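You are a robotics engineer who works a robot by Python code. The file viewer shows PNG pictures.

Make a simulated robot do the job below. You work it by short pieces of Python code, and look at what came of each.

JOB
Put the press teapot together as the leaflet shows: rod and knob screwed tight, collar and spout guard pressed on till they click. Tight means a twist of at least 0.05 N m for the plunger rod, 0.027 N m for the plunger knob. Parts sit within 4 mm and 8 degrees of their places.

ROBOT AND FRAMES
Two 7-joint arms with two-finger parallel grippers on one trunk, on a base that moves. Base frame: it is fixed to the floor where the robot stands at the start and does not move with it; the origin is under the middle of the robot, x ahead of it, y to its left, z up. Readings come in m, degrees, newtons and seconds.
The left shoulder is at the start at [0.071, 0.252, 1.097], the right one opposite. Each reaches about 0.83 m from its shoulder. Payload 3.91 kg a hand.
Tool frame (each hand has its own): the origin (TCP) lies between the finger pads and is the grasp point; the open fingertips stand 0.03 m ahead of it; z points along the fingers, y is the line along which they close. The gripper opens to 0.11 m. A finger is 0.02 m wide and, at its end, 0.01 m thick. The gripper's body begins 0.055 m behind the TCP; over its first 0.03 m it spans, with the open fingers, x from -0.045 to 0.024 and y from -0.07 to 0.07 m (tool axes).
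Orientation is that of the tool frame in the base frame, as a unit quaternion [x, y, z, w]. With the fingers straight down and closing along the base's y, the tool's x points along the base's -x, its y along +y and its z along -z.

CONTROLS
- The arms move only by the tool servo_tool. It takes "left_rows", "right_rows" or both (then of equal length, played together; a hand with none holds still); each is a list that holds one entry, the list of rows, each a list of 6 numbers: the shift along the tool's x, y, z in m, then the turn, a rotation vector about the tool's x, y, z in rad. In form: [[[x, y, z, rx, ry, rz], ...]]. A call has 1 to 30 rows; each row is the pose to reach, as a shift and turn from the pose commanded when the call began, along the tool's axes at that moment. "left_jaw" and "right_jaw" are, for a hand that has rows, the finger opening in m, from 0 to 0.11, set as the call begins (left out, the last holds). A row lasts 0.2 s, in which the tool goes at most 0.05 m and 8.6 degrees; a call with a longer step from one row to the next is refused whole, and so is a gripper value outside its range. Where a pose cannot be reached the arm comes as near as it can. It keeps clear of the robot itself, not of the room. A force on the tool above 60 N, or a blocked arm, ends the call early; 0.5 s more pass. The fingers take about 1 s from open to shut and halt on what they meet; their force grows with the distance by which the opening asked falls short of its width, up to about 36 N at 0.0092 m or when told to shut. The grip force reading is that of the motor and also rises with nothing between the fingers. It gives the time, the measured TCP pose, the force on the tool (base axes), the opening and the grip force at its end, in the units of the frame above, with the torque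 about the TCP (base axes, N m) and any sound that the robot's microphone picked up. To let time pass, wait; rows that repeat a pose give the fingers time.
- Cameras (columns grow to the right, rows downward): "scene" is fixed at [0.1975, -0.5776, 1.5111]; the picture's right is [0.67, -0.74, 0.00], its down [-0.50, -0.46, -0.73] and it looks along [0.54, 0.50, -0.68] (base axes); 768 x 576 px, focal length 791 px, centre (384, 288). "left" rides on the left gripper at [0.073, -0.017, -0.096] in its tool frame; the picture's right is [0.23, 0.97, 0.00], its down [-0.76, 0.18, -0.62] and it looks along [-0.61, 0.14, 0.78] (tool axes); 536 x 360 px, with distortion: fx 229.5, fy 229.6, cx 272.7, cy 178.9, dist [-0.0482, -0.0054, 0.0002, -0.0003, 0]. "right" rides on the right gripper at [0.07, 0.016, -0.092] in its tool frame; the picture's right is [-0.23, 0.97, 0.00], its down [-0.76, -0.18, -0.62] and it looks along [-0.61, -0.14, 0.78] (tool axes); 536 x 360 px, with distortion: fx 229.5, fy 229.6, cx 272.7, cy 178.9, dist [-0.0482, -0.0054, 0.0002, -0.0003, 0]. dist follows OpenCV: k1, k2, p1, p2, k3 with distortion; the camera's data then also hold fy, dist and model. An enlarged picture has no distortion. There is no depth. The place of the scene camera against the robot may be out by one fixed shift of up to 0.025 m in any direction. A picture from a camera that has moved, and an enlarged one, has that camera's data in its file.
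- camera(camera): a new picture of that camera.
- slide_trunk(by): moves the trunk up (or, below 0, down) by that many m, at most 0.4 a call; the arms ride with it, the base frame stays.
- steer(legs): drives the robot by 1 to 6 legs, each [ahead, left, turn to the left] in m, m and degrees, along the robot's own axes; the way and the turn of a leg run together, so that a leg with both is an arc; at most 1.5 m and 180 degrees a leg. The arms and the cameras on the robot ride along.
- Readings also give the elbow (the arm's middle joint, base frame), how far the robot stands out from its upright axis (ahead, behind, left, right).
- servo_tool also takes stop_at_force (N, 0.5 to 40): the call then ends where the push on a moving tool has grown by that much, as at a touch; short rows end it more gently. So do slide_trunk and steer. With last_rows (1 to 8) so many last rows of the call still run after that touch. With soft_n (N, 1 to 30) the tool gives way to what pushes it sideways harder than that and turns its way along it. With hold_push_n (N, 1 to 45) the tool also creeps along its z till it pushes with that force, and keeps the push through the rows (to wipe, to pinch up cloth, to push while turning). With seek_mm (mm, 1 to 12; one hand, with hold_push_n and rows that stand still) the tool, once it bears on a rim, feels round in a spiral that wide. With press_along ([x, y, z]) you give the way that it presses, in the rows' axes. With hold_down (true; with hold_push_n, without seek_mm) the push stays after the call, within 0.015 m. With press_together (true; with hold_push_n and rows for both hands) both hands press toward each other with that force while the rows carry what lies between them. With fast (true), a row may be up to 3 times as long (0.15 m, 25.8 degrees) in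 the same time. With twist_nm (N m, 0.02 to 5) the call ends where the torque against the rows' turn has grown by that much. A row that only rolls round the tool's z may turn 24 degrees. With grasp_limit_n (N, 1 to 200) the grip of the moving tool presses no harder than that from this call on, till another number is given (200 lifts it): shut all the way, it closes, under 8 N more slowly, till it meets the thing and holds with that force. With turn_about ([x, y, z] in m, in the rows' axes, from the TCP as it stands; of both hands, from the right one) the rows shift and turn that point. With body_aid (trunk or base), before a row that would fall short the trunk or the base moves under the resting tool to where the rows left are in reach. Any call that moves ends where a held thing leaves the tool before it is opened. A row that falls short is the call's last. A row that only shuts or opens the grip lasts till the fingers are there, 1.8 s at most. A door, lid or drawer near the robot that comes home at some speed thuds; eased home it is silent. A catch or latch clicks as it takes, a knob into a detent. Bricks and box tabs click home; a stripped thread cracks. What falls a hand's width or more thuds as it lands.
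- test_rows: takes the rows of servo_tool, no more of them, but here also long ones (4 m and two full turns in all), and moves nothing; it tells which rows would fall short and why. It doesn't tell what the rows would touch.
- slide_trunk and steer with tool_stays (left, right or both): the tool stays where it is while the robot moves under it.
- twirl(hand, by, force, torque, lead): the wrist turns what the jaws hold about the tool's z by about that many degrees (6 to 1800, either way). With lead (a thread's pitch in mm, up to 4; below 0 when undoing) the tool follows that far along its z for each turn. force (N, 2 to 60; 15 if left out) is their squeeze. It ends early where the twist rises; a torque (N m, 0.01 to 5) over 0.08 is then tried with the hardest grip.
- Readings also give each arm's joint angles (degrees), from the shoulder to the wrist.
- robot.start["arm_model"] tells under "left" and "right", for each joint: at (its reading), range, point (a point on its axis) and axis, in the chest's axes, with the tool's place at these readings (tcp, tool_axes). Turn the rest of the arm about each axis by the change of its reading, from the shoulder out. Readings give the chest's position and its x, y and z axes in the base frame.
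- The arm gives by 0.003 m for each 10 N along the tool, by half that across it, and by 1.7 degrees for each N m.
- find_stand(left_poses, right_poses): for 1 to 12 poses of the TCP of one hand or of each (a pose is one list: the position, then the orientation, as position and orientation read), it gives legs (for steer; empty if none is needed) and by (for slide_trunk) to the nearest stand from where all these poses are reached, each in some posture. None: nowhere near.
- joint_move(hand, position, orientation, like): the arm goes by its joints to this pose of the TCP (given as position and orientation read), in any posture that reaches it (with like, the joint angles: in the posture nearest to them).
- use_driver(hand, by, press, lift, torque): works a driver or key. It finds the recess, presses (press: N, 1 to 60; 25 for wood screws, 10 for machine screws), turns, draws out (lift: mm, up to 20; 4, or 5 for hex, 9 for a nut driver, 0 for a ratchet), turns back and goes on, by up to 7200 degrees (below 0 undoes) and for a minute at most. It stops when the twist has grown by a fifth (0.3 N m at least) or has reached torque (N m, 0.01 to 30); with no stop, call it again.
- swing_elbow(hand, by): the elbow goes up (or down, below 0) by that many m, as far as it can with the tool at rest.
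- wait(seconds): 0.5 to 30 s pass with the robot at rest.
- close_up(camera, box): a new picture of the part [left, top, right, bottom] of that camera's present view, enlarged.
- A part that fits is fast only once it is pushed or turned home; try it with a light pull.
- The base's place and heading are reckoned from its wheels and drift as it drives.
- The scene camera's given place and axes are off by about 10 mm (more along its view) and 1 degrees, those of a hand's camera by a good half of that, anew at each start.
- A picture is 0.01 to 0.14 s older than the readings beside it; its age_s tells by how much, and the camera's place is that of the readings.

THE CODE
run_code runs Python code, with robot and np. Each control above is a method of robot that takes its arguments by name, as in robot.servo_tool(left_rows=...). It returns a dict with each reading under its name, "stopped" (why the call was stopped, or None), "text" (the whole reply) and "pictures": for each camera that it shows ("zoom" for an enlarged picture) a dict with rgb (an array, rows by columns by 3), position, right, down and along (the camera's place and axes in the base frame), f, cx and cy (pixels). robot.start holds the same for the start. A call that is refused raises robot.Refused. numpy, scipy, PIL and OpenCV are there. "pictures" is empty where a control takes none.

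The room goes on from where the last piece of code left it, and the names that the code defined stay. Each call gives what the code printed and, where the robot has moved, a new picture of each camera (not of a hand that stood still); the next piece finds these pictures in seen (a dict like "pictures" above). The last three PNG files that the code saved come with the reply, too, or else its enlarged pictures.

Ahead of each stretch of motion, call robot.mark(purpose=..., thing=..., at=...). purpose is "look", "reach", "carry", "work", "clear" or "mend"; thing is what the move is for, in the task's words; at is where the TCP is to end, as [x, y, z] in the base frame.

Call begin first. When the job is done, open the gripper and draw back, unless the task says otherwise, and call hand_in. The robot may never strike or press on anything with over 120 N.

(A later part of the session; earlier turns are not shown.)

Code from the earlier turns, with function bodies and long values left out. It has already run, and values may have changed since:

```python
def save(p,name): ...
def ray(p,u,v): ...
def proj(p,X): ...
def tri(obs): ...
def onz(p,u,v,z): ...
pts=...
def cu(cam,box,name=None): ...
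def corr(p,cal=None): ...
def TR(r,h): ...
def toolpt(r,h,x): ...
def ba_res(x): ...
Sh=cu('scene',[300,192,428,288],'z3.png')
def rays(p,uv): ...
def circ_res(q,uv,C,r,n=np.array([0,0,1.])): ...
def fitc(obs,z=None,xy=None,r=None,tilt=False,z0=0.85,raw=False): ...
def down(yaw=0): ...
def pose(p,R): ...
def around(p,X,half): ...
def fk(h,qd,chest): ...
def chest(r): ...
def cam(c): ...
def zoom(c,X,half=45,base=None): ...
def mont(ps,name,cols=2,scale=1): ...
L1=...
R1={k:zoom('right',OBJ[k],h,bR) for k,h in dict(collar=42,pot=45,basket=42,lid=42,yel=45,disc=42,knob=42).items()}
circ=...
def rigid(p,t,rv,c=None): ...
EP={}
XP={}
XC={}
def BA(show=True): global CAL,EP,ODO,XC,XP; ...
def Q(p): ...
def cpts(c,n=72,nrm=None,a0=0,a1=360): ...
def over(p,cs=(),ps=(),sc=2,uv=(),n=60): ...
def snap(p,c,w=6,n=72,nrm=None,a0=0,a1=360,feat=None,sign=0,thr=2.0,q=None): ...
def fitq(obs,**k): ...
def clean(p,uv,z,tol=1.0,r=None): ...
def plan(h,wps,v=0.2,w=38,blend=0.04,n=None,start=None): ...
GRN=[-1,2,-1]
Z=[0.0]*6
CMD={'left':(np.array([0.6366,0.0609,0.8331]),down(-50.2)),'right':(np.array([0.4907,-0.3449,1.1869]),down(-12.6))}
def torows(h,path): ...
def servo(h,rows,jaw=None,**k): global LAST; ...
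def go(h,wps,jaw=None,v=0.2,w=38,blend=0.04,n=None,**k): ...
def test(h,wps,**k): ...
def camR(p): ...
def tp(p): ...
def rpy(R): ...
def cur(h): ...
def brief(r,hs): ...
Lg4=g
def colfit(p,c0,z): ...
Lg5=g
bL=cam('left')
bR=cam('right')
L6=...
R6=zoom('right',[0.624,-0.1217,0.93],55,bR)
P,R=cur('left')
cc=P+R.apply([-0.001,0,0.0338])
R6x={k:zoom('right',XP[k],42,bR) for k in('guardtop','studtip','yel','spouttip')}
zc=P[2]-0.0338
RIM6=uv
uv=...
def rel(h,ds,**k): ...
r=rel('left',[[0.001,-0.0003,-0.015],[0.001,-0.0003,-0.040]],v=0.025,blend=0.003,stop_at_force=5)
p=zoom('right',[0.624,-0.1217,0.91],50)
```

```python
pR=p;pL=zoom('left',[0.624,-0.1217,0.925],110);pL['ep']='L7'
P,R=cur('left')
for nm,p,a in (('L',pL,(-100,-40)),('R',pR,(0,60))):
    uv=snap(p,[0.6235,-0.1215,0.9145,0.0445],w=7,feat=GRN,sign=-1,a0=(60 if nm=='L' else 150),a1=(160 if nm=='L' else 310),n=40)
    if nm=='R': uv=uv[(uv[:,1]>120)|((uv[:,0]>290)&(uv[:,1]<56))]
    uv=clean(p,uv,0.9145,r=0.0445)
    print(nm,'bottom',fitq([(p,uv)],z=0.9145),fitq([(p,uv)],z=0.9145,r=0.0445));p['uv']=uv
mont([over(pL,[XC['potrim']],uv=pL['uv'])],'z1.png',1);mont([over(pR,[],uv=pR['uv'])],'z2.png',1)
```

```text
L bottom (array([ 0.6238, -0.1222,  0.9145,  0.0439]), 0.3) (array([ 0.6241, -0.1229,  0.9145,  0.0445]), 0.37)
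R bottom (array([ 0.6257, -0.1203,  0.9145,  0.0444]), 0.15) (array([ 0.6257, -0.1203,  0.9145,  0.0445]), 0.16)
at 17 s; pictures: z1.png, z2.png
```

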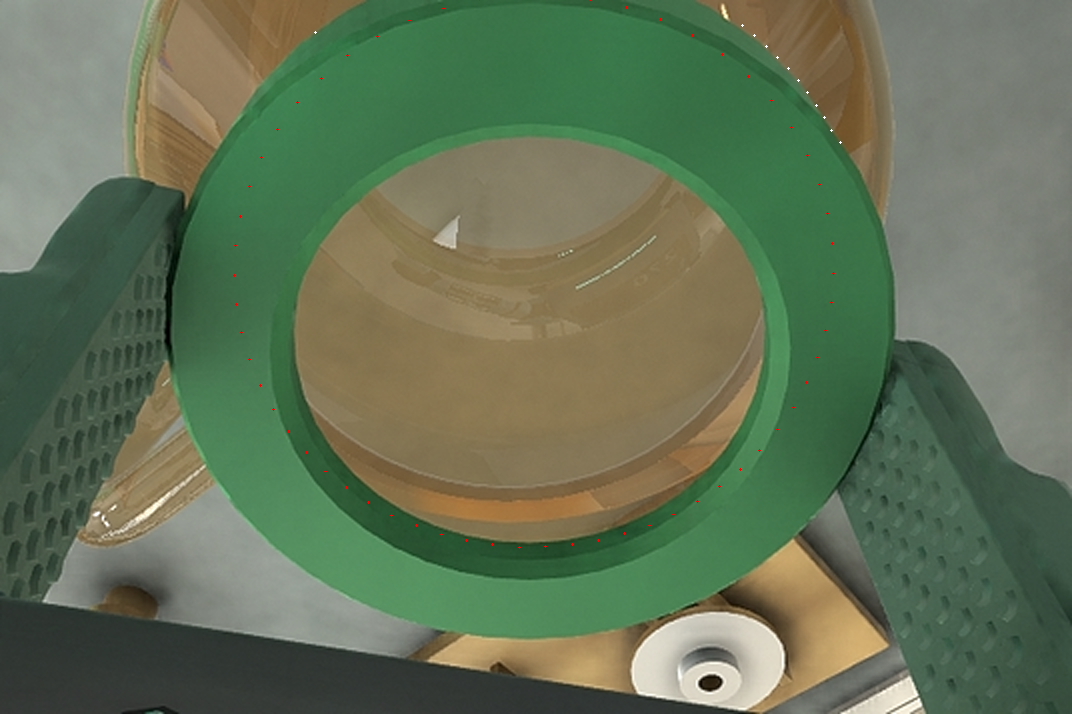

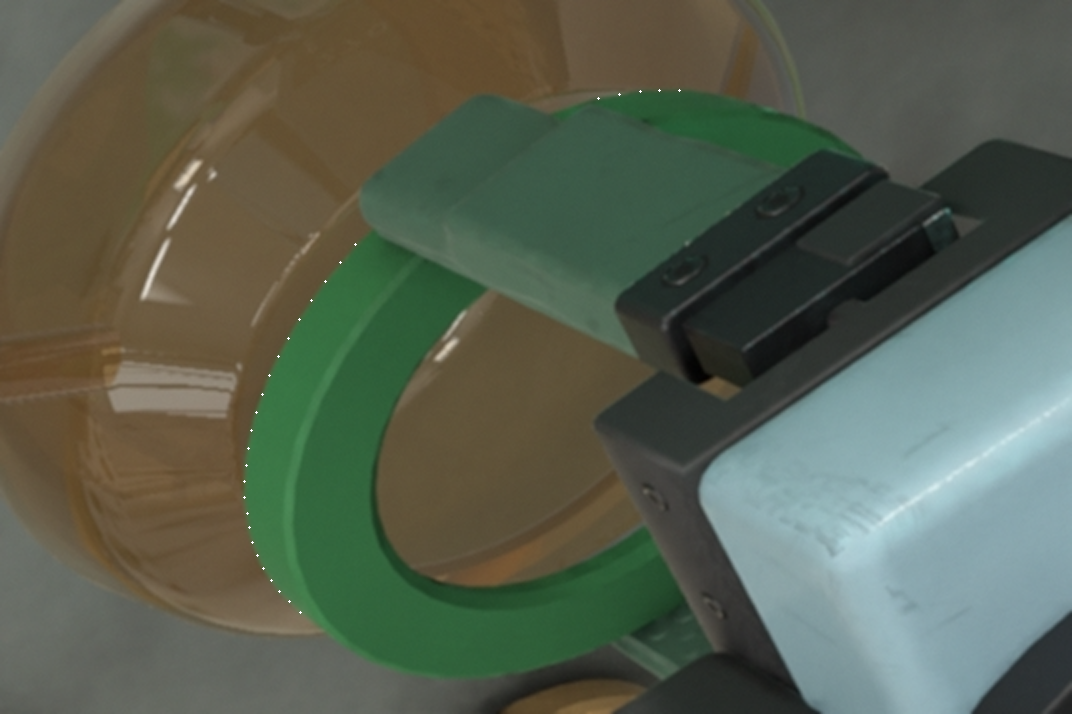

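```python
robot.mark(purpose='work',thing='collar',at=[0.624,-0.1205,0.938])
r=servo('left',[Z]*3,hold_push_n=25,seek_mm=3)
p=zoom('right',[0.624,-0.1217,0.91],50);p['ep']='R6'
mont([over(p,[XC['potrim']])],'z1.png',1)
```

```text
left [ 0.6257 -0.1171  0.9399] read-cam mm [1.1 0.2 1.2] rpy [  0.11  -0.47 -69.73] F [1.3, 0.2, -1.2] T [-0.03, -0.01, 0.02] w 0.089 35.8 q [124.6, 14.7, -89.1, 104.2, 94.5, -90.7, 32.4] elb [0.6625, 0.1891, 1.121]
  t 22.8 stopped: stopped in row 3 (left hand): it sank and bears again, or is held from two sides; the commanded pose is now the measured one {'left_mean force': [-0.21, 0.68, 8.14], 'right_mean force': [-0.06, -0.03, -0.03], "left joints allow a turn about the tool's z of": [200.0, -140.0], 'the left tool went since the first touch': [0.0006, 0.003, -0.0087], 'heard': 'snap', 'stopped in row 3 (left hand)': 'it sank and bears again, or is held from two sides; the commanded pose is now the measured one'}
  off cmd mm [0. 0. 0.]
at 23 s; pictures: scene, left, z1.png
```

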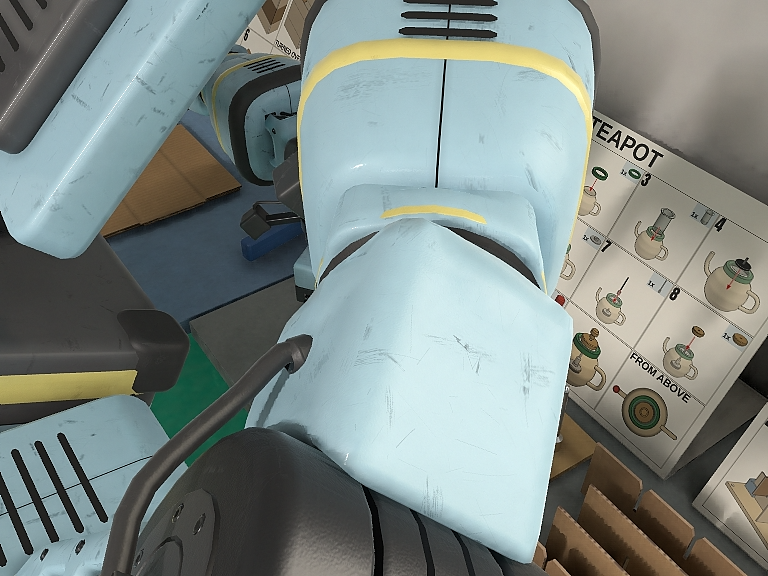

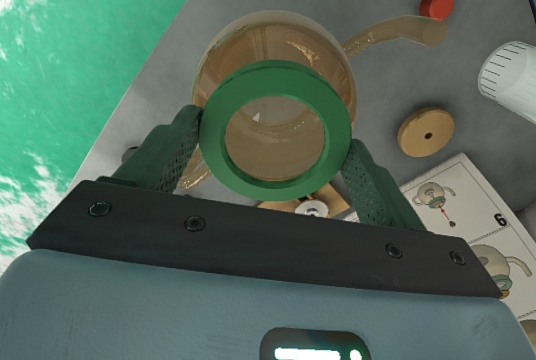

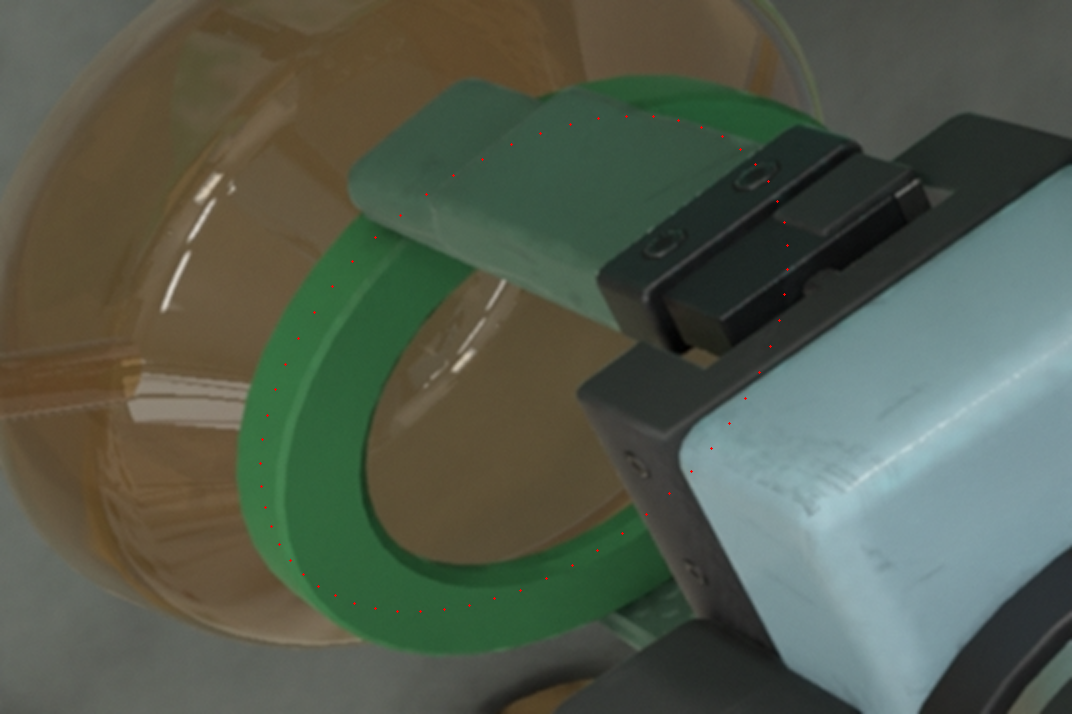

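```python
s0=zoom('left',XP['spouttip'],45)
up=[0,0,-0.003,0,0,0]
r=servo('left',[[0,0,-0.0015,0,0,0],up,up,up,up])
s1=zoom('left',XP['spouttip'],45)
print([(s['cx'],s['cy'],s['f']) for s in(s0,s1)])
mont([s0,s1],'z1.png')
```

```text
left [ 0.6257 -0.1175  0.941 ] read-cam mm [0.7 0.5 1.6] rpy [  0.08  -0.39 -69.85] F [-0.7, 0.6, -3.3] T [0.0, -0.03, -0.01] w 0.089 35.5 q [124.7, 14.7, -88.9, 104.2, 94.7, -90.8, 32.4] elb [0.6611, 0.1915, 1.124]
  t 23.8 stopped: None {'left_mean force': [0.27, -0.23, -3.02], 'right_mean force': [0.12, 0.0, 0.34], "left joints allow a turn about the tool's z of": [200.0, -140.0]}
  off cmd mm [-0.  -0.4 -1.9]
[(-527.9, 907.0, 1068.3), (-532.3, 923.1, 1080.9)]
at 24 s; pictures: scene, z1.png
```

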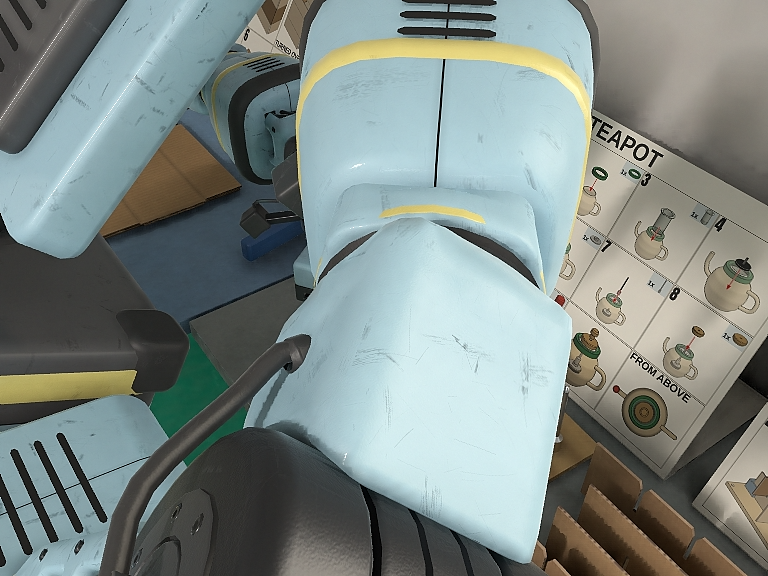

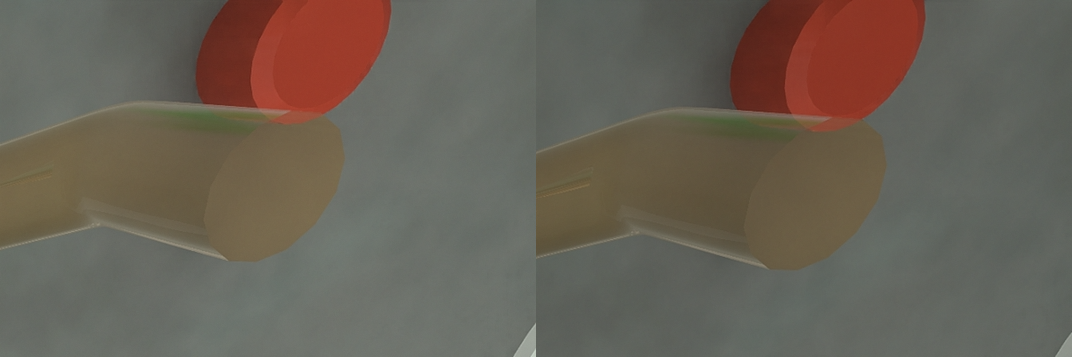

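```python
robot.mark(purpose='clear',thing='collar',at=[0.6257,-0.1171,0.9392])
r=servo('left',[[0,0,0.0015,0,0,0],[0,0,0.003,0,0,0],[0,0,0.0037,0,0,0]])
r=servo('left',[Z],jaw=0.106)
robot.mark(purpose='reach',thing='filter basket',at=[0.8114,0.0263,0.923])
r=go('left',[([0.6257,-0.1171,1.0],None),([0.8114,0.0263,0.99],down(-60)),([0.8114,0.0263,0.942],None)],v=0.18,blend=0.03)
bL=cam('left');bR=cam('right')
L8={k:zoom('left',X,h,bL) for k,(X,h) in dict(basket=([0.8114,0.0263,0.88],115),guard=(XP['guardtop'],45),lid=(XP['lidhole'],60)).items()}
for p in L8.values():p['ep']='L8'
R8=zoom('right',[0.626,-0.118,0.915],50,bR);R8['ep']='R6'
mont([over(L8['basket'],[XC['flange']])],'z1.png',1);mont([over(R8,[XC['potrim']])],'z2.png',1)
mont([over(L8[k],[],[XP['guardtop'],XP['lidhole']],sc=1) for k in('guard','lid')],'z3.png');print(tp(R8)[0])
```

```text
left [ 0.6265 -0.1171  0.9392] read-cam mm [1.  0.  1.3] rpy [ -0.08  -0.42 -69.79] F [-0.3, -0.1, 1.1] T [0.06, 0.01, -0.02] w 0.089 35.1 q [124.5, 14.7, -89.0, 104.1, 94.5, -90.7, 32.3] elb [0.661, 0.1907, 1.1213]
  t 24.5 stopped: None {"left joints allow a turn about the tool's z of": [200.0, -140.0]}
  off cmd mm [ 0.8  0.  -0. ]
left [ 0.6266 -0.1172  0.9385] read-cam mm [-0.1  0.1  0.2] rpy [ -0.03  -0.4  -69.79] F [-0.6, 0.2, -0.1] T [0.02, -0.01, 0.01] w 0.1058 0.0 q [124.4, 14.7, -89.1, 104.1, 94.3, -90.6, 32.3] elb [0.6622, 0.1911, 1.1217]
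  t 25.1 stopped: None {'left_mean force': [-0.01, 0.34, 0.59], 'right_mean force': [-0.13, -0.14, 0.09], "left joints allow a turn about the tool's z of": [200.0, -140.0]}
  off cmd mm [ 0.9 -0.1 -0.7]
left [0.8128 0.0264 0.9406] read-cam mm [1.2 0.2 1.2] rpy [  0.02   0.05 -60.46] F [0.6, -0.4, -0.8] T [-0.02, 0.01, 0.05] w 0.1058 0.1 q [122.8, 31.6, -88.3, 83.0, 92.1, -93.6, 3.7] elb [0.6521, 0.2887, 1.114]
  t 27.9 stopped: None {"left joints allow a turn about the tool's z of": [170.0, -170.0]}
  off cmd mm [ 1.4  0.1 -1.4]
[ 0.4915 -0.3445  1.1845]
at 28 s; pictures: scene, left, z1.png, z2.png, z3.png
```

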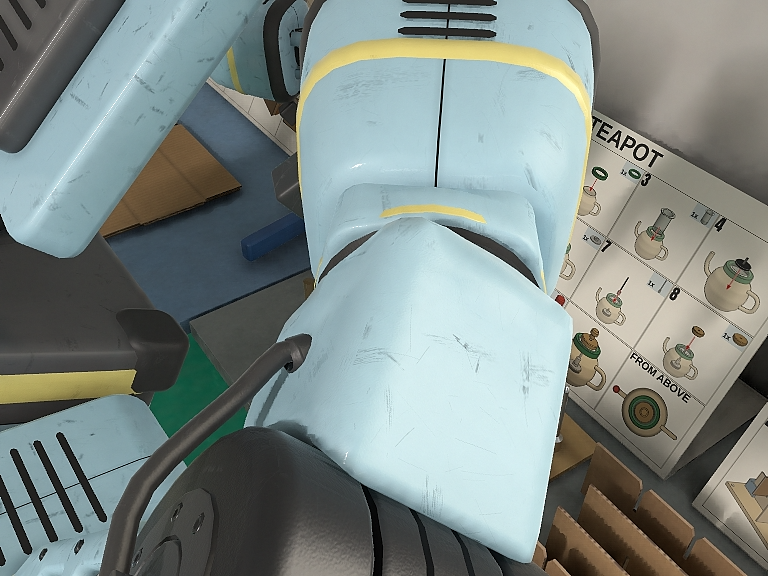

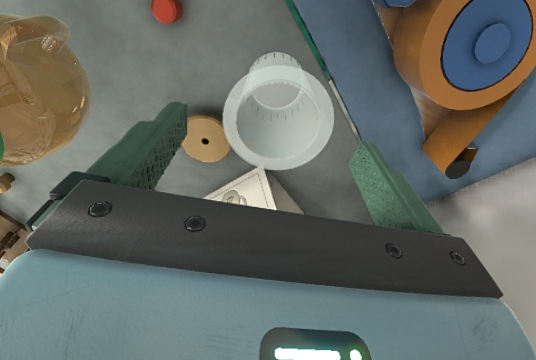

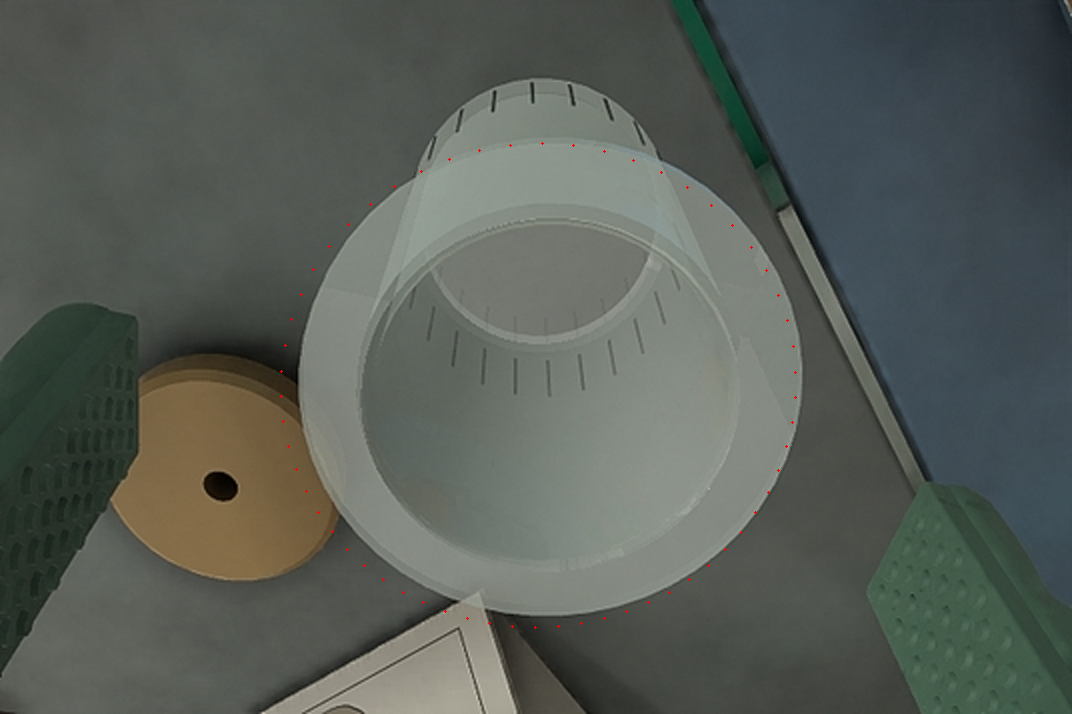

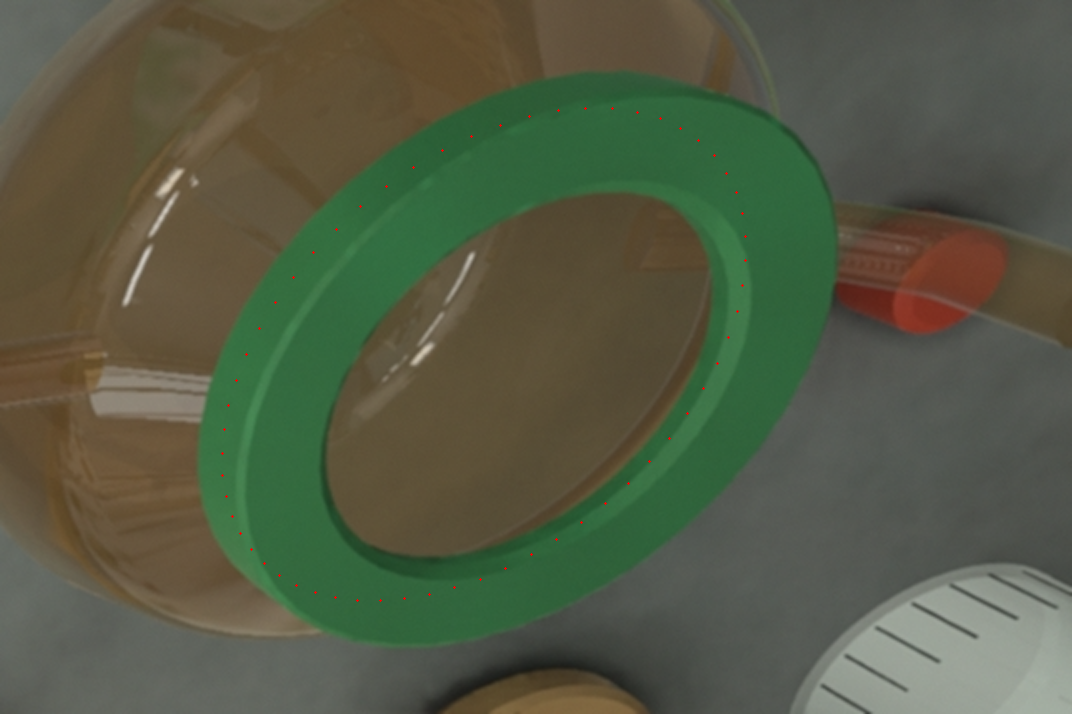

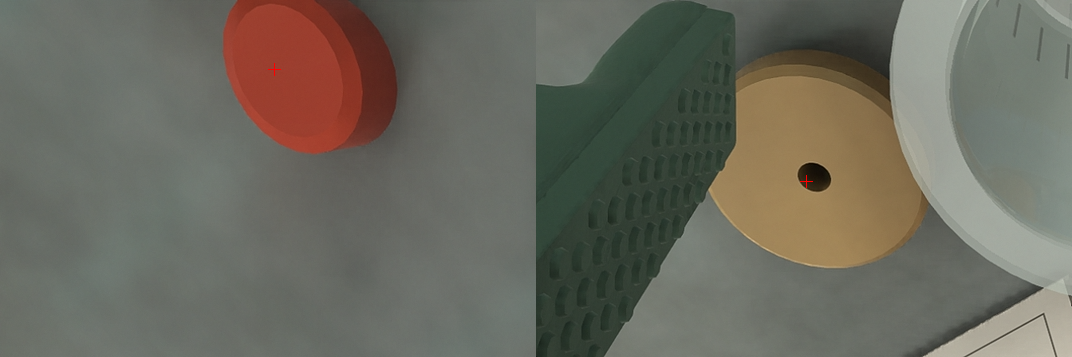

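```python
src=None
pts['guardtop']+=[(Lg4,260,172.5),(Lg5,256.5,166),(L8['guard'],289,70)]
pts['lidhole']+=[(L6['lid'],792.5-536,539.5-357),(L8['lid'],814.3-536,177.3)]
pts['spouttip']+=[(L6['spout'],249.5,175)]
pts['grey']+=[(L6['grey'],800.5-536,178)]
pts['boardc3']+=[(L6['grey'],1008-536,135)]
pts['studtip']+=[(R6x['studtip'],807-536,178.5)]
pts['yel']+=[(R6x['yel'],266.5,534.5-357)]
pts['rodcone']+=[(R6x['yel'],136,536.5-357)]
circ['flange']=[(Sh,[(204,135),(250,68),(366,36),(470,57),(532,132),(480,202),(370,229),(270,211)]),(L1['basket'],[(155,253),(255,335),(378,233)]),(R1['basket'],[(300,325),(486,190),(400,294)])]
p=L8['basket'];c,e=fitq([(p,np.array([(299,375),(550,616),(802,370),(370,547),(730,545)])/2)],z=0.897)
uv=snap(p,c,w=4,sign=-1,a0=-160,a1=40,n=40);circ['flange'].append((p,uv));print(c,e,len(uv))
circ['potrim'].append((L6['pot'],RIM6))
import types
BA.__code__=BA.__code__.replace(co_consts=tuple(k.replace(co_consts=tuple(0.0008 if (isinstance(j,float) and j==0.0004) else j for j in k.co_consts)) if isinstance(k,types.CodeType) and k.co_name=='res' else k for k in BA.__code__.co_consts))
BA();print({k:(v*1000).round(1) for k,v in EP.items()})
print('bottom',fitq([(p,np.array([(418,170),(470,100),(540,78),(610,97),(657,155)])/2),(Sh,[(254,466),(280,512),(330,533),(378,537),(430,529),(475,505),(498,463)])],z0=0.8))
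print('collar top inner',fitq([(R8,np.array([(620,181),(751,285),(600,520),(430,578),(470,237),(700,420)])/2)],z=0.921))
```

```text
[0.8128 0.0275 0.897  0.0362] 0.36 40
cost 58.1 443 out [('knobtop', 'R0', array([1.2, 3.6]))]
{'scene': array([-0.0083, -0.0107, -0.0111,  0.023 ,  0.0055,  0.0121]), 'left': array([-0.0031,  0.007 ,  0.005 ,  0.0059, -0.0018,  0.009 ]), 'right': array([-0.0032, -0.0058, -0.0162, -0.0076, -0.0146, -0.0006])} [0.0096 0.0551 0.0301] [-0.0022  0.0003 -0.0011]
sd {'scene': array([0.0021, 0.002 , 0.0022, 0.0019, 0.0024, 0.0021]), 'left': array([0.0004, 0.0007, 0.0016, 0.0019, 0.0019, 0.0018]), 'right': array([0.0004, 0.0007, 0.0017, 0.0021, 0.0021, 0.0018])}
studtip [ 0.5397 -0.2864  0.8296] [0.0008 0.0007 0.0017]
knobtop [ 0.6092 -0.3173  0.8248] [0.0009 0.0008 0.0017]
rodtip [ 0.7203 -0.3485  0.9091] [0.0009 0.0008 0.0017]
boardc1 [ 0.6696 -0.3644  0.806 ] [0.001  0.0008 0.0017]
boardc2 [ 0.7253 -0.1735  0.8058] [0.0008 0.0007 0.0017]
boardc3 [ 0.8105 -0.1987  0.806 ] [0.0009 0.0008 0.0017]
lidhole [ 0.793  -0.0657  0.8182] [0.0007 0.0007 0.0017]
guardtop [0.7019 0.0134 0.8172] [0.0007 0.0006 0.0017]
spouttip [ 0.6585 -0.0292  0.9058] [0.0007 0.0006 0.0018]
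yel [ 0.7475 -0.3036  0.8155] [0.0012 0.0008 0.002 ]
grey [ 0.7611 -0.2288  0.8236] [0.0009 0.0007 0.0017]
rodcone [ 0.7205 -0.3484  0.8241] [0.0009 0.0008 0.0017]
disctop [ 0.5396 -0.2866  0.8067] [0.0008 0.0008 0.0017]
card1 [ 0.6959 -0.403   0.8856] [0.0011 0.0009 0.0018]
boardc4 [ 0.7549 -0.3894  0.806 ] [0.0011 0.001  0.0017]
leafL [ 0.8651 -0.0549  0.8045] [0.0011 0.0009 0.002 ]
card2 [ 0.5746 -0.3737  0.8859] [0.001  0.0008 0.0018]
flange [0.8122 0.0271 0.898  0.0366] [0.0008 0.0007 0.0017 0.0001]
potrim [ 0.623  -0.1221  0.9137  0.0396] [0.0007 0.0007 0.0017 0.0001]
colin [0.6364 0.0604 0.8095 0.0293] [0.0007 0.0006 0.0018 0.0001]
{'L0': array([ 0.2, -0.1, -0.2,  0.2, -0. ,  0.5]), 'L1': array([-0.7,  0.2, -0.2,  0. ,  0.5, -0.6]), 'L2': array([ 0.2,  0.2, -0.7,  0.3,  0.1, -0.1]), 'L4': array([ 0.2,  0.4, -0. ,  0.1, -0.1,  0.1]), 'L5': array([ 0.6,  0.3,  0.3,  0. , -0.2,  0.2]), 'L6': array([-0.2,  0.3,  0.2, -0.3, -0.1,  0.2]), 'L8': array([-0.4, -0.6,  1.3, -0.3,  0.2, -0.1]), 'R0': array([-0.3,  0.1,  0.1,  0.8,  0.4, -0.3]), 'R1': array([ 0.1,  0. , -0.1, -0.5, -0.4,  0.6]), 'R6': array([ 0.3, -1. , -0.5, -0.8,  0.2, -0.4])}
bottom (array([0.812 , 0.0271, 0.8022, 0.0288]), 1.14)
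collar top inner (array([ 0.6263, -0.12  ,  0.921 ,  0.0314]), 0.68)
at 28 s; pictures: none, as the robot has not moved
```

```python
r=rel('left',[[-0.0002,0.0013,-0.0204]],jaw=0.095,v=0.05,stop_at_force=4)
if not r['stopped']:
    r=servo('left',[Z],jaw=0.066)
p=zoom('left',[0.812,0.027,0.89],115);p['ep']='L9';L9=p
uv=snap(p,XC['flange'],w=8,sign=-1,a0=-140,a1=20,n=40);uv=clean(p,uv,0.898);c,e=fitq([(p,uv)],z=0.898)
P,R=cur('left');print(c,e,R.inv().apply(c[:3]-P))
mont([over(p,[c],uv=uv)],'z1.png',1)
```

```text
left [0.8109 0.0277 0.9205] read-cam mm [0.1 0.2 1.2] rpy [  0.06   0.06 -59.85] F [0.0, 0.8, 0.0] T [0.02, -0.05, -0.03] w 0.0947 0.1 q [120.8, 32.2, -88.7, 84.0, 90.5, -91.9, 4.5] elb [0.6517, 0.2932, 1.0992]
  t 29.4 stopped: None {"left joints allow a turn about the tool's z of": [170.0, -170.0]}
  off cmd mm [-0.3  0.1 -1.1]
left [0.8109 0.0278 0.9204] read-cam mm [0.1 0.2 1.1] rpy [  0.03   0.06 -59.85] F [0.2, -0.1, -0.6] T [0.0, -0.03, -0.03] w 0.0729 26.3 q [120.8, 32.2, -88.7, 83.9, 90.5, -91.9, 4.5] elb [0.6517, 0.2932, 1.0992]
  t 30.2 stopped: None {'left_mean force': [-0.05, 0.22, 0.24], 'right_mean force': [-0.08, 0.17, -0.18], "left joints allow a turn about the tool's z of": [170.0, -170.0]}
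  off cmd mm [-0.3  0.2 -1.2]
[0.8101 0.0263 0.898  0.0364] 0.12 [-0.0009 -0.0014  0.0224]
at 30 s; pictures: scene, left, z1.png
```

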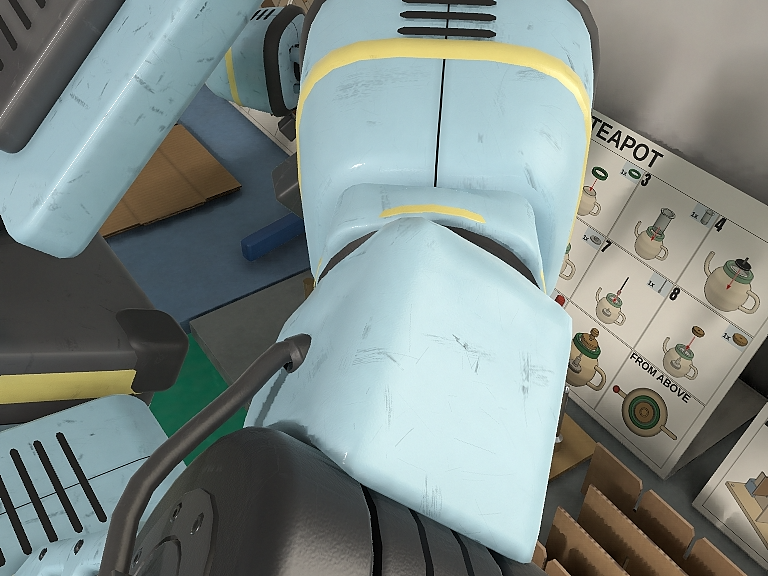

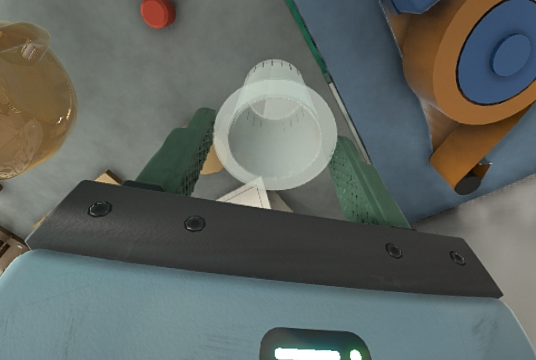

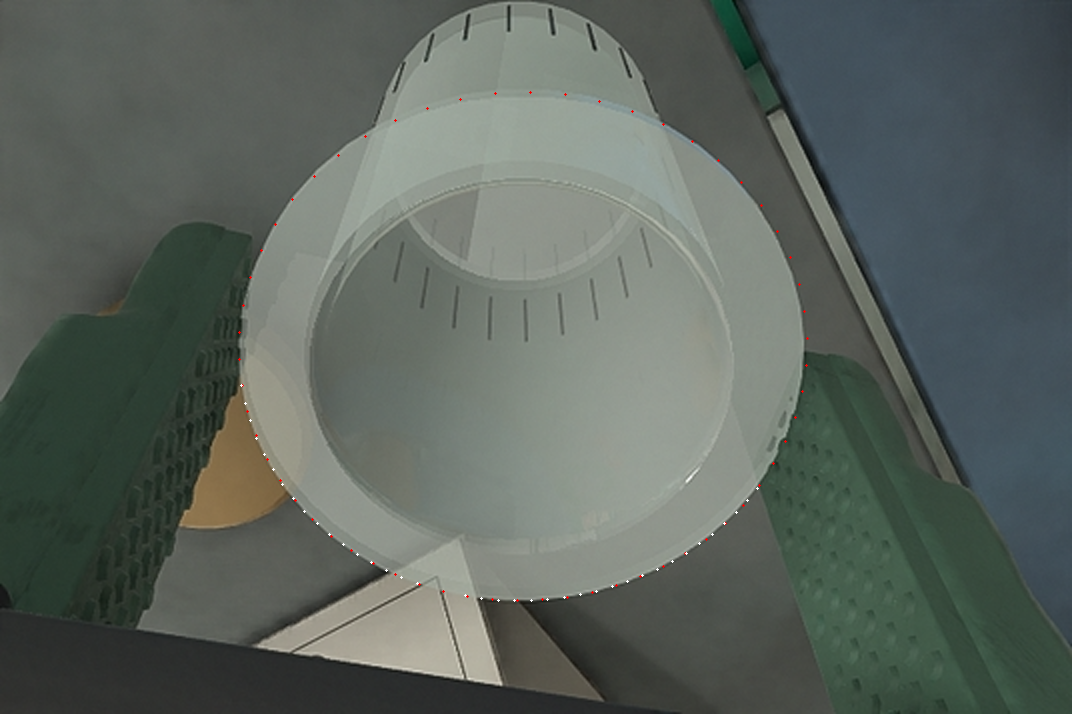

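```python
robot.mark(purpose='carry',thing='filter basket',at=[0.6265,-0.118,0.951])
r=go('left',[([0.811,0.027,1.085],None),([0.6265,-0.118,1.08],down(-60)),([0.6265,-0.118,1.054],None)],v=0.18,blend=0.04)
bL=cam('left');bR=cam('right')
L10=zoom('left',[0.626,-0.119,0.925],65,bL);L10['ep']='L10'
L10b=zoom('left',[0.626,-0.119,1.0],115,bL);L10b['ep']='L10'
R10=zoom('right',[0.626,-0.118,0.93],50,bR);R10['ep']='R6'
P,R=cur('left');bb=P+R.apply([-0.0009,-0.0014,0.121])
cs=[[0.6263,-0.12,0.921,0.0314],[*bb,0.0288]]
mont([over(L10,cs)],'z1.png',1);mont([over(R10,cs)],'z2.png',1);print(bb)
```

```text
left [ 0.6271 -0.1179  1.0529] read-cam mm [ 0.3 -0.4  0.2] rpy [  0.07   0.09 -59.76] F [0.7, 0.4, -0.3] T [0.01, 0.0, 0.02] w 0.0729 26.1 q [138.8, 13.4, -86.3, 97.8, 109.4, -95.4, 38.7] elb [0.6439, 0.1864, 1.205]
  t 33.4 stopped: None {"left joints allow a turn about the tool's z of": [210.0, -150.0]}
  off cmd mm [ 0.6  0.1 -1.1]
[ 0.6263 -0.1191  0.9319]
at 33 s; pictures: scene, left, z1.png, z2.png
```

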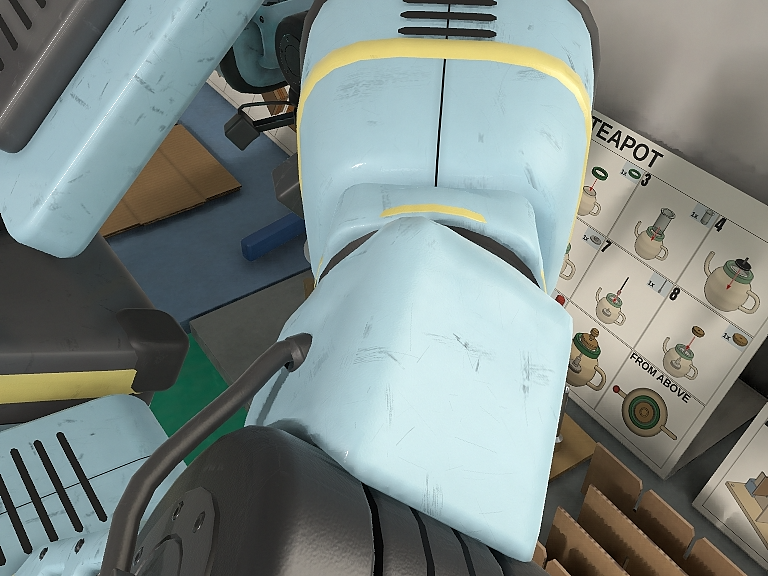

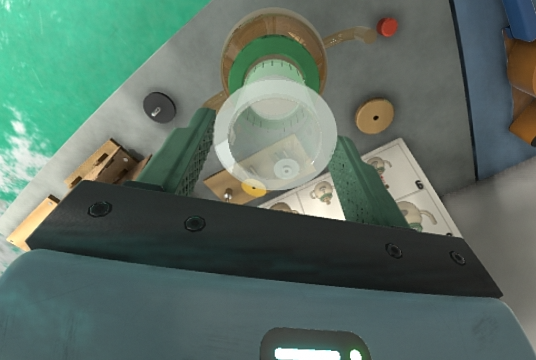

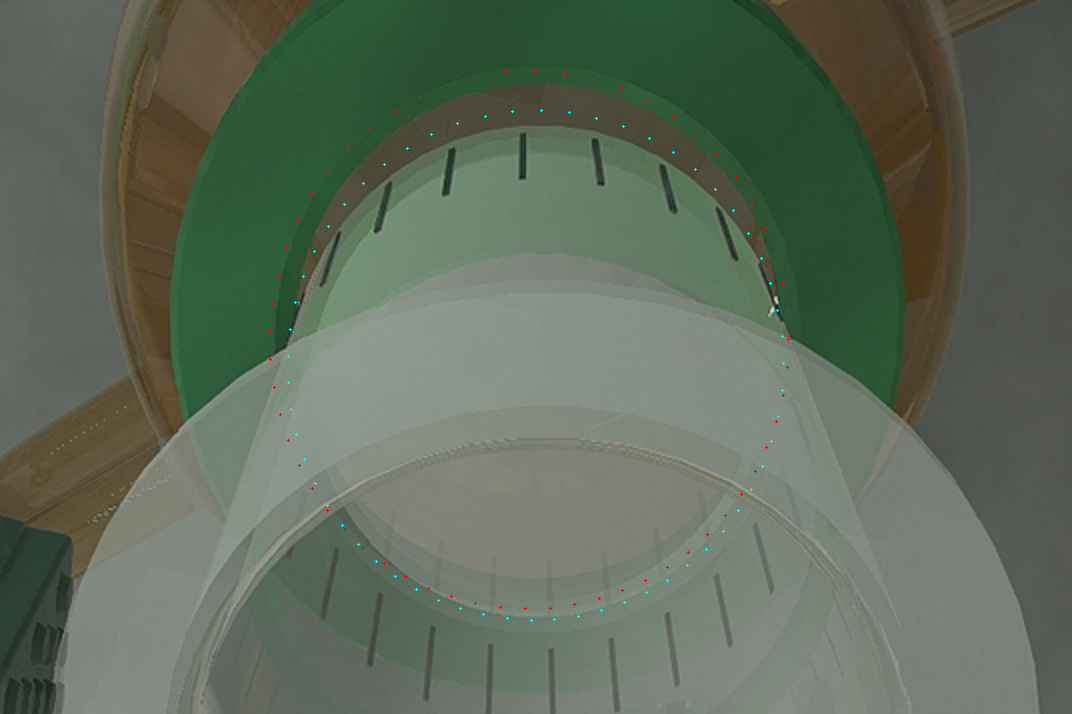

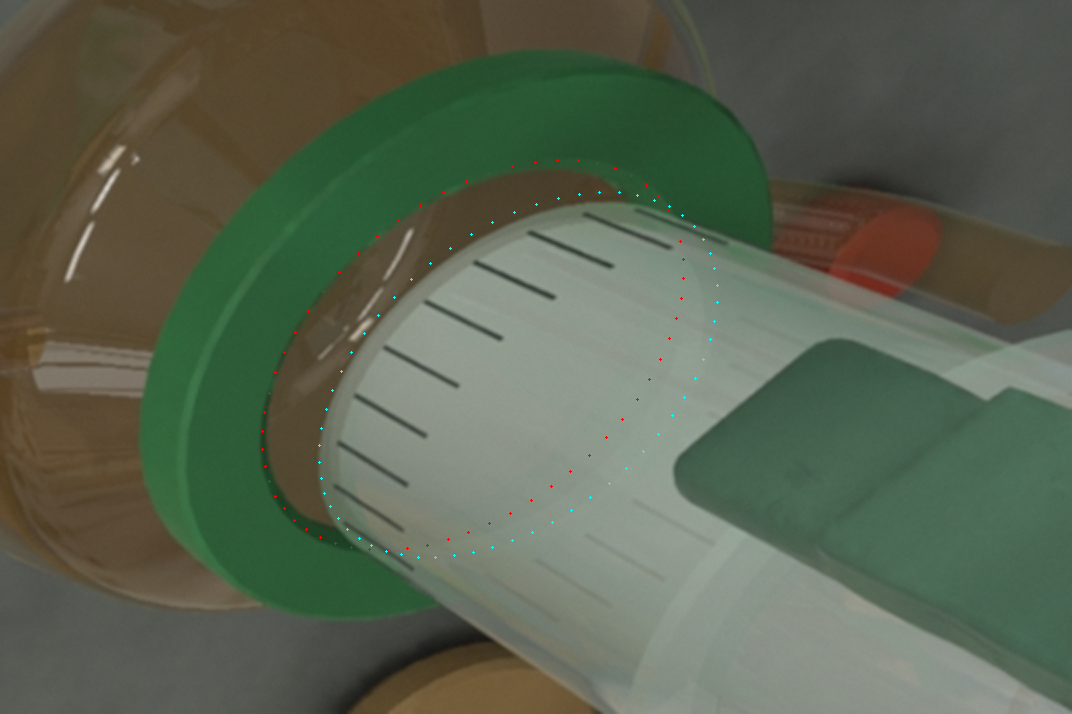

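```python
zc=0.921
cl,e=fitq([(L10,np.array([(172,310),(905,300),(215,125),(858,125),(185,415),(893,405)])/2)],z=zc-0.0015);print('L collar outer',cl,e)
uv=clean(L10,snap(L10,[cl[0],cl[1],zc-0.002,0.0293],w=5,feat=GRN,sign=1,a0=60,a1=185,n=30),zc-0.002);print('L hole',fitq([(L10,uv)],z=zc-0.002),fitq([(L10,uv)],z=zc-0.002,r=0.0296));hL=uv
uv=clean(R10,snap(R10,[0.6263,-0.12,zc,0.0312],w=4,feat=GRN,sign=1,a0=170,a1=270,n=30),zc);print('R hole',fitq([(R10,uv)],z=zc,r=0.0314))
bL_=snap(L10,[0.627,-0.1205,0.932,0.0288],w=4,sign=-1,a0=65,a1=175,n=30);bR_=snap(R10,[0.627,-0.1195,0.932,0.0288],w=4,sign=-1,a0=150,a1=295,n=30)
for z in (0.930,0.932,0.934,0.936): print(z,fitq([(L10,bL_)],z=z,r=0.0288),fitq([(R10,bR_)],z=z,r=0.0288))
print(fitq([(L10,bL_)],z=0.933),fitq([(R10,bR_)],z=0.933))
print('R8 outer',fitq([(R8,snap(R8,[0.6263,-0.12,zc-0.0015,0.0445],w=5,feat=GRN,sign=-1,a0=-30,a1=110,n=30))],z=zc-0.0015))
```

```text
L collar outer [ 0.6269 -0.119   0.9195  0.0444] 0.54
L hole (array([ 0.627 , -0.1192,  0.919 ,  0.0298]), 0.13) (array([ 0.6269, -0.1191,  0.919 ,  0.0296]), 0.18)
R hole (array([ 0.627 , -0.12  ,  0.921 ,  0.0314]), 0.46)
0.93 (array([ 0.6278, -0.1202,  0.93  ,  0.0288]), 1.07) (array([ 0.629 , -0.1182,  0.93  ,  0.0288]), 0.17)
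0.932 (array([ 0.6275, -0.12  ,  0.932 ,  0.0288]), 1.1) (array([ 0.628 , -0.1192,  0.932 ,  0.0288]), 0.1)
0.934 (array([ 0.6272, -0.1199,  0.934 ,  0.0288]), 1.15) (array([ 0.6269, -0.1201,  0.934 ,  0.0288]), 0.1)
0.936 (array([ 0.6269, -0.1197,  0.936 ,  0.0288]), 1.22) (array([ 0.6258, -0.1211,  0.936 ,  0.0288]), 0.16)
(array([ 0.6271, -0.1196,  0.933 ,  0.0284]), 1.07) (array([ 0.6274, -0.1196,  0.933 ,  0.0288]), 0.09)
R8 outer (array([ 0.627 , -0.1197,  0.9195,  0.0445]), 0.1)
at 33 s; pictures: none, as the robot has not moved
```

```python
def lin(h,ds,jaw=None,**k):
    # ds: list of base-frame offsets from the commanded pose, one per row
    P0,R0=CMD[h];return servo(h,[[float(x) for x in np.r_[R0.inv().apply(d),0,0,0]] for d in ds],jaw,**k)
st=np.r_[[2]*10,3,3,[4]*18];zs=np.cumsum(st);zs=zs/zs[-1]*0.1008
r=lin('left',[[-0.0004,0.0003,-z] for z in zs],stop_at_force=4)
p=zoom('right',[0.626,-0.118,0.92],50);p['ep']='R6'
mont([over(p,[[0.627,-0.1197,0.9195,0.0445]])],'z1.png',1)
```

```text
left [ 0.6261 -0.1171  0.9533] read-cam mm [-0.1  1.2  0.6] rpy [ -0.01   0.08 -59.88] F [0.5, 0.4, -0.6] T [0.0, -0.02, 0.01] w 0.0729 26.3 q [130.5, 14.4, -93.3, 103.6, 99.8, -87.1, 41.4] elb [0.6566, 0.1893, 1.1563]
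  t 39.8 stopped: None {"left joints allow a turn about the tool's z of": [210.0, -160.0]}
  off cmd mm [0.  0.6 0.1]
at 40 s; pictures: scene, left, z1.png
```

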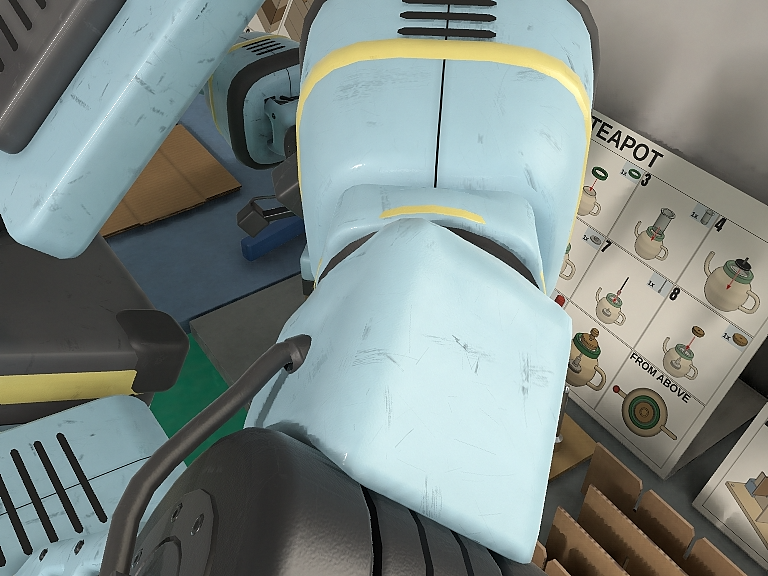

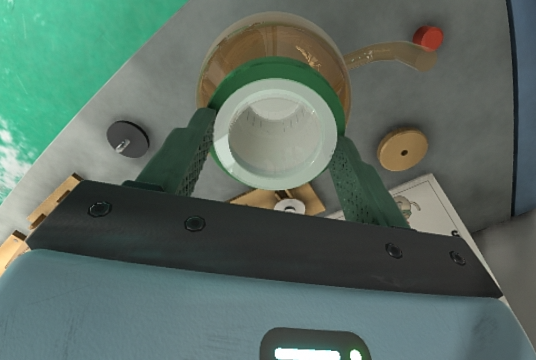

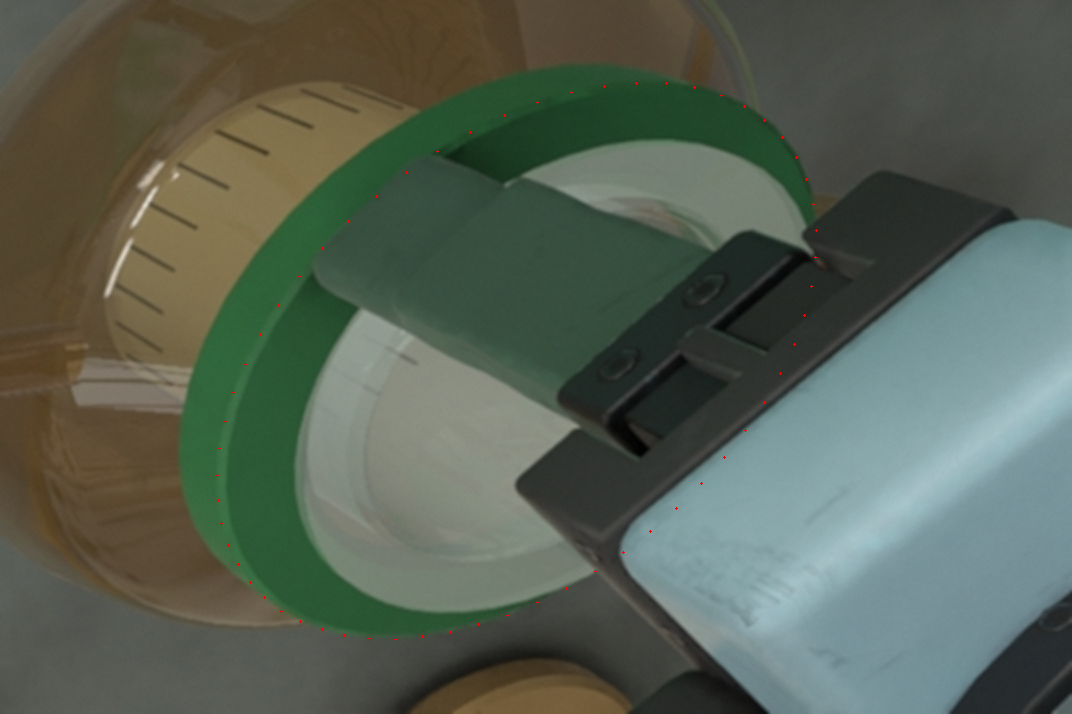

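```python
r=lin('left',[[0,0,-0.001],[0,0,-0.002],[0,0,-0.0028]],stop_at_force=3)
robot.mark(purpose='clear',thing='filter basket',at=[0.72,0.04,1.06])
r=servo('left',[Z],jaw=0.085)
r=go('left',[(CMD['left'][0]+[0,0,0.05],None),([0.72,0.04,1.06],down(-60))],v=0.18,blend=0.03)
bL=cam('left');bR=cam('right')
p=zoom('right',[0.626,-0.118,0.92],50,bR);p['ep']='R6';R11=p
L11={k:zoom('left',X,h,bL) for k,(X,h) in dict(pot=([0.627,-0.119,0.92],55),disc=(XP['studtip'],42),spout=(XP['spouttip'],45),lid=(XP['lidhole'],45),guard=(XP['guardtop'],45)).items()}
for q_ in L11.values():q_['ep']='L11'
mont([over(p,[[0.627,-0.1197,0.9195,0.0445]])],'z1.png',1)
mont([over(L11[k],[[0.627,-0.1197,0.9195,0.0445]],[XP[j] for j in('studtip','spouttip','lidhole','guardtop')],sc=1) for k in L11],'z2.png')
test('right',[([0.72,-0.29,1.0],down(8)),([0.749,-0.295,0.96],None),([0.749,-0.295,0.836],None)])
```

```text
left [ 0.6268 -0.1191  0.952 ] read-cam mm [0.6 0.8 1.4] rpy [ -0.03   0.1  -59.88] F [-0.1, 0.5, -0.6] T [0.06, 0.05, 0.02] w 0.0729 26.4 q [130.3, 14.3, -93.4, 103.3, 99.6, -87.0, 41.2] elb [0.6595, 0.188, 1.1538]
  t 41.3 stopped: stopped in row 3 (left hand): the force on the tool changed by as much as was asked; the commanded pose now lies on the row's line, as far along as the tool got {"left joints allow a turn about the tool's z of": [210.0, -160.0], 'stopped in row 3 (left hand)': "the force on the tool changed by as much as was asked; the commanded pose now lies on the row's line, as far along as the tool got"}
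  off cmd mm [0. 0. 0.]
left [ 0.6268 -0.1191  0.952 ] read-cam mm [0.6 0.8 1.4] rpy [ -0.02   0.09 -59.89] F [0.6, 0.5, 0.4] T [-0.01, -0.02, -0.01] w 0.085 0.1 q [130.3, 14.3, -93.4, 103.3, 99.6, -87.0, 41.2] elb [0.6595, 0.188, 1.1538]
  t 41.9 stopped: None {'left_mean force': [-0.21, -0.36, 0.23], 'right_mean force': [0.09, -0.13, 0.36], "left joints allow a turn about the tool's z of": [210.0, -160.0]}
  off cmd mm [ 0. -0.  0.]
left [0.7213 0.0424 1.0601] read-cam mm [-0.4 -1.   0.8] rpy [  0.01  -0.05 -59.82] F [0.1, 0.9, -0.4] T [0.02, -0.01, 0.04] w 0.085 0.1 q [137.1, 38.3, -86.0, 101.2, 106.4, -101.5, 17.8] elb [0.6286, 0.3281, 1.1806]
  t 44.1 stopped: None {"left joints allow a turn about the tool's z of": [190.0, -160.0]}
  off cmd mm [1.3 2.4 0.1]
14 right hand would fall short: row 8, 9, 10, 11, 12, 13, 14 (row 8: joint 2 at its end (1 is at the shoulder); short by 0.01 m and 1.0 degrees; another posture of the arm reaches the last pose; with body_aid the robot looks for a place from which the rows are in reach)
at 44 s; pictures: scene, left, z1.png, z2.png
```

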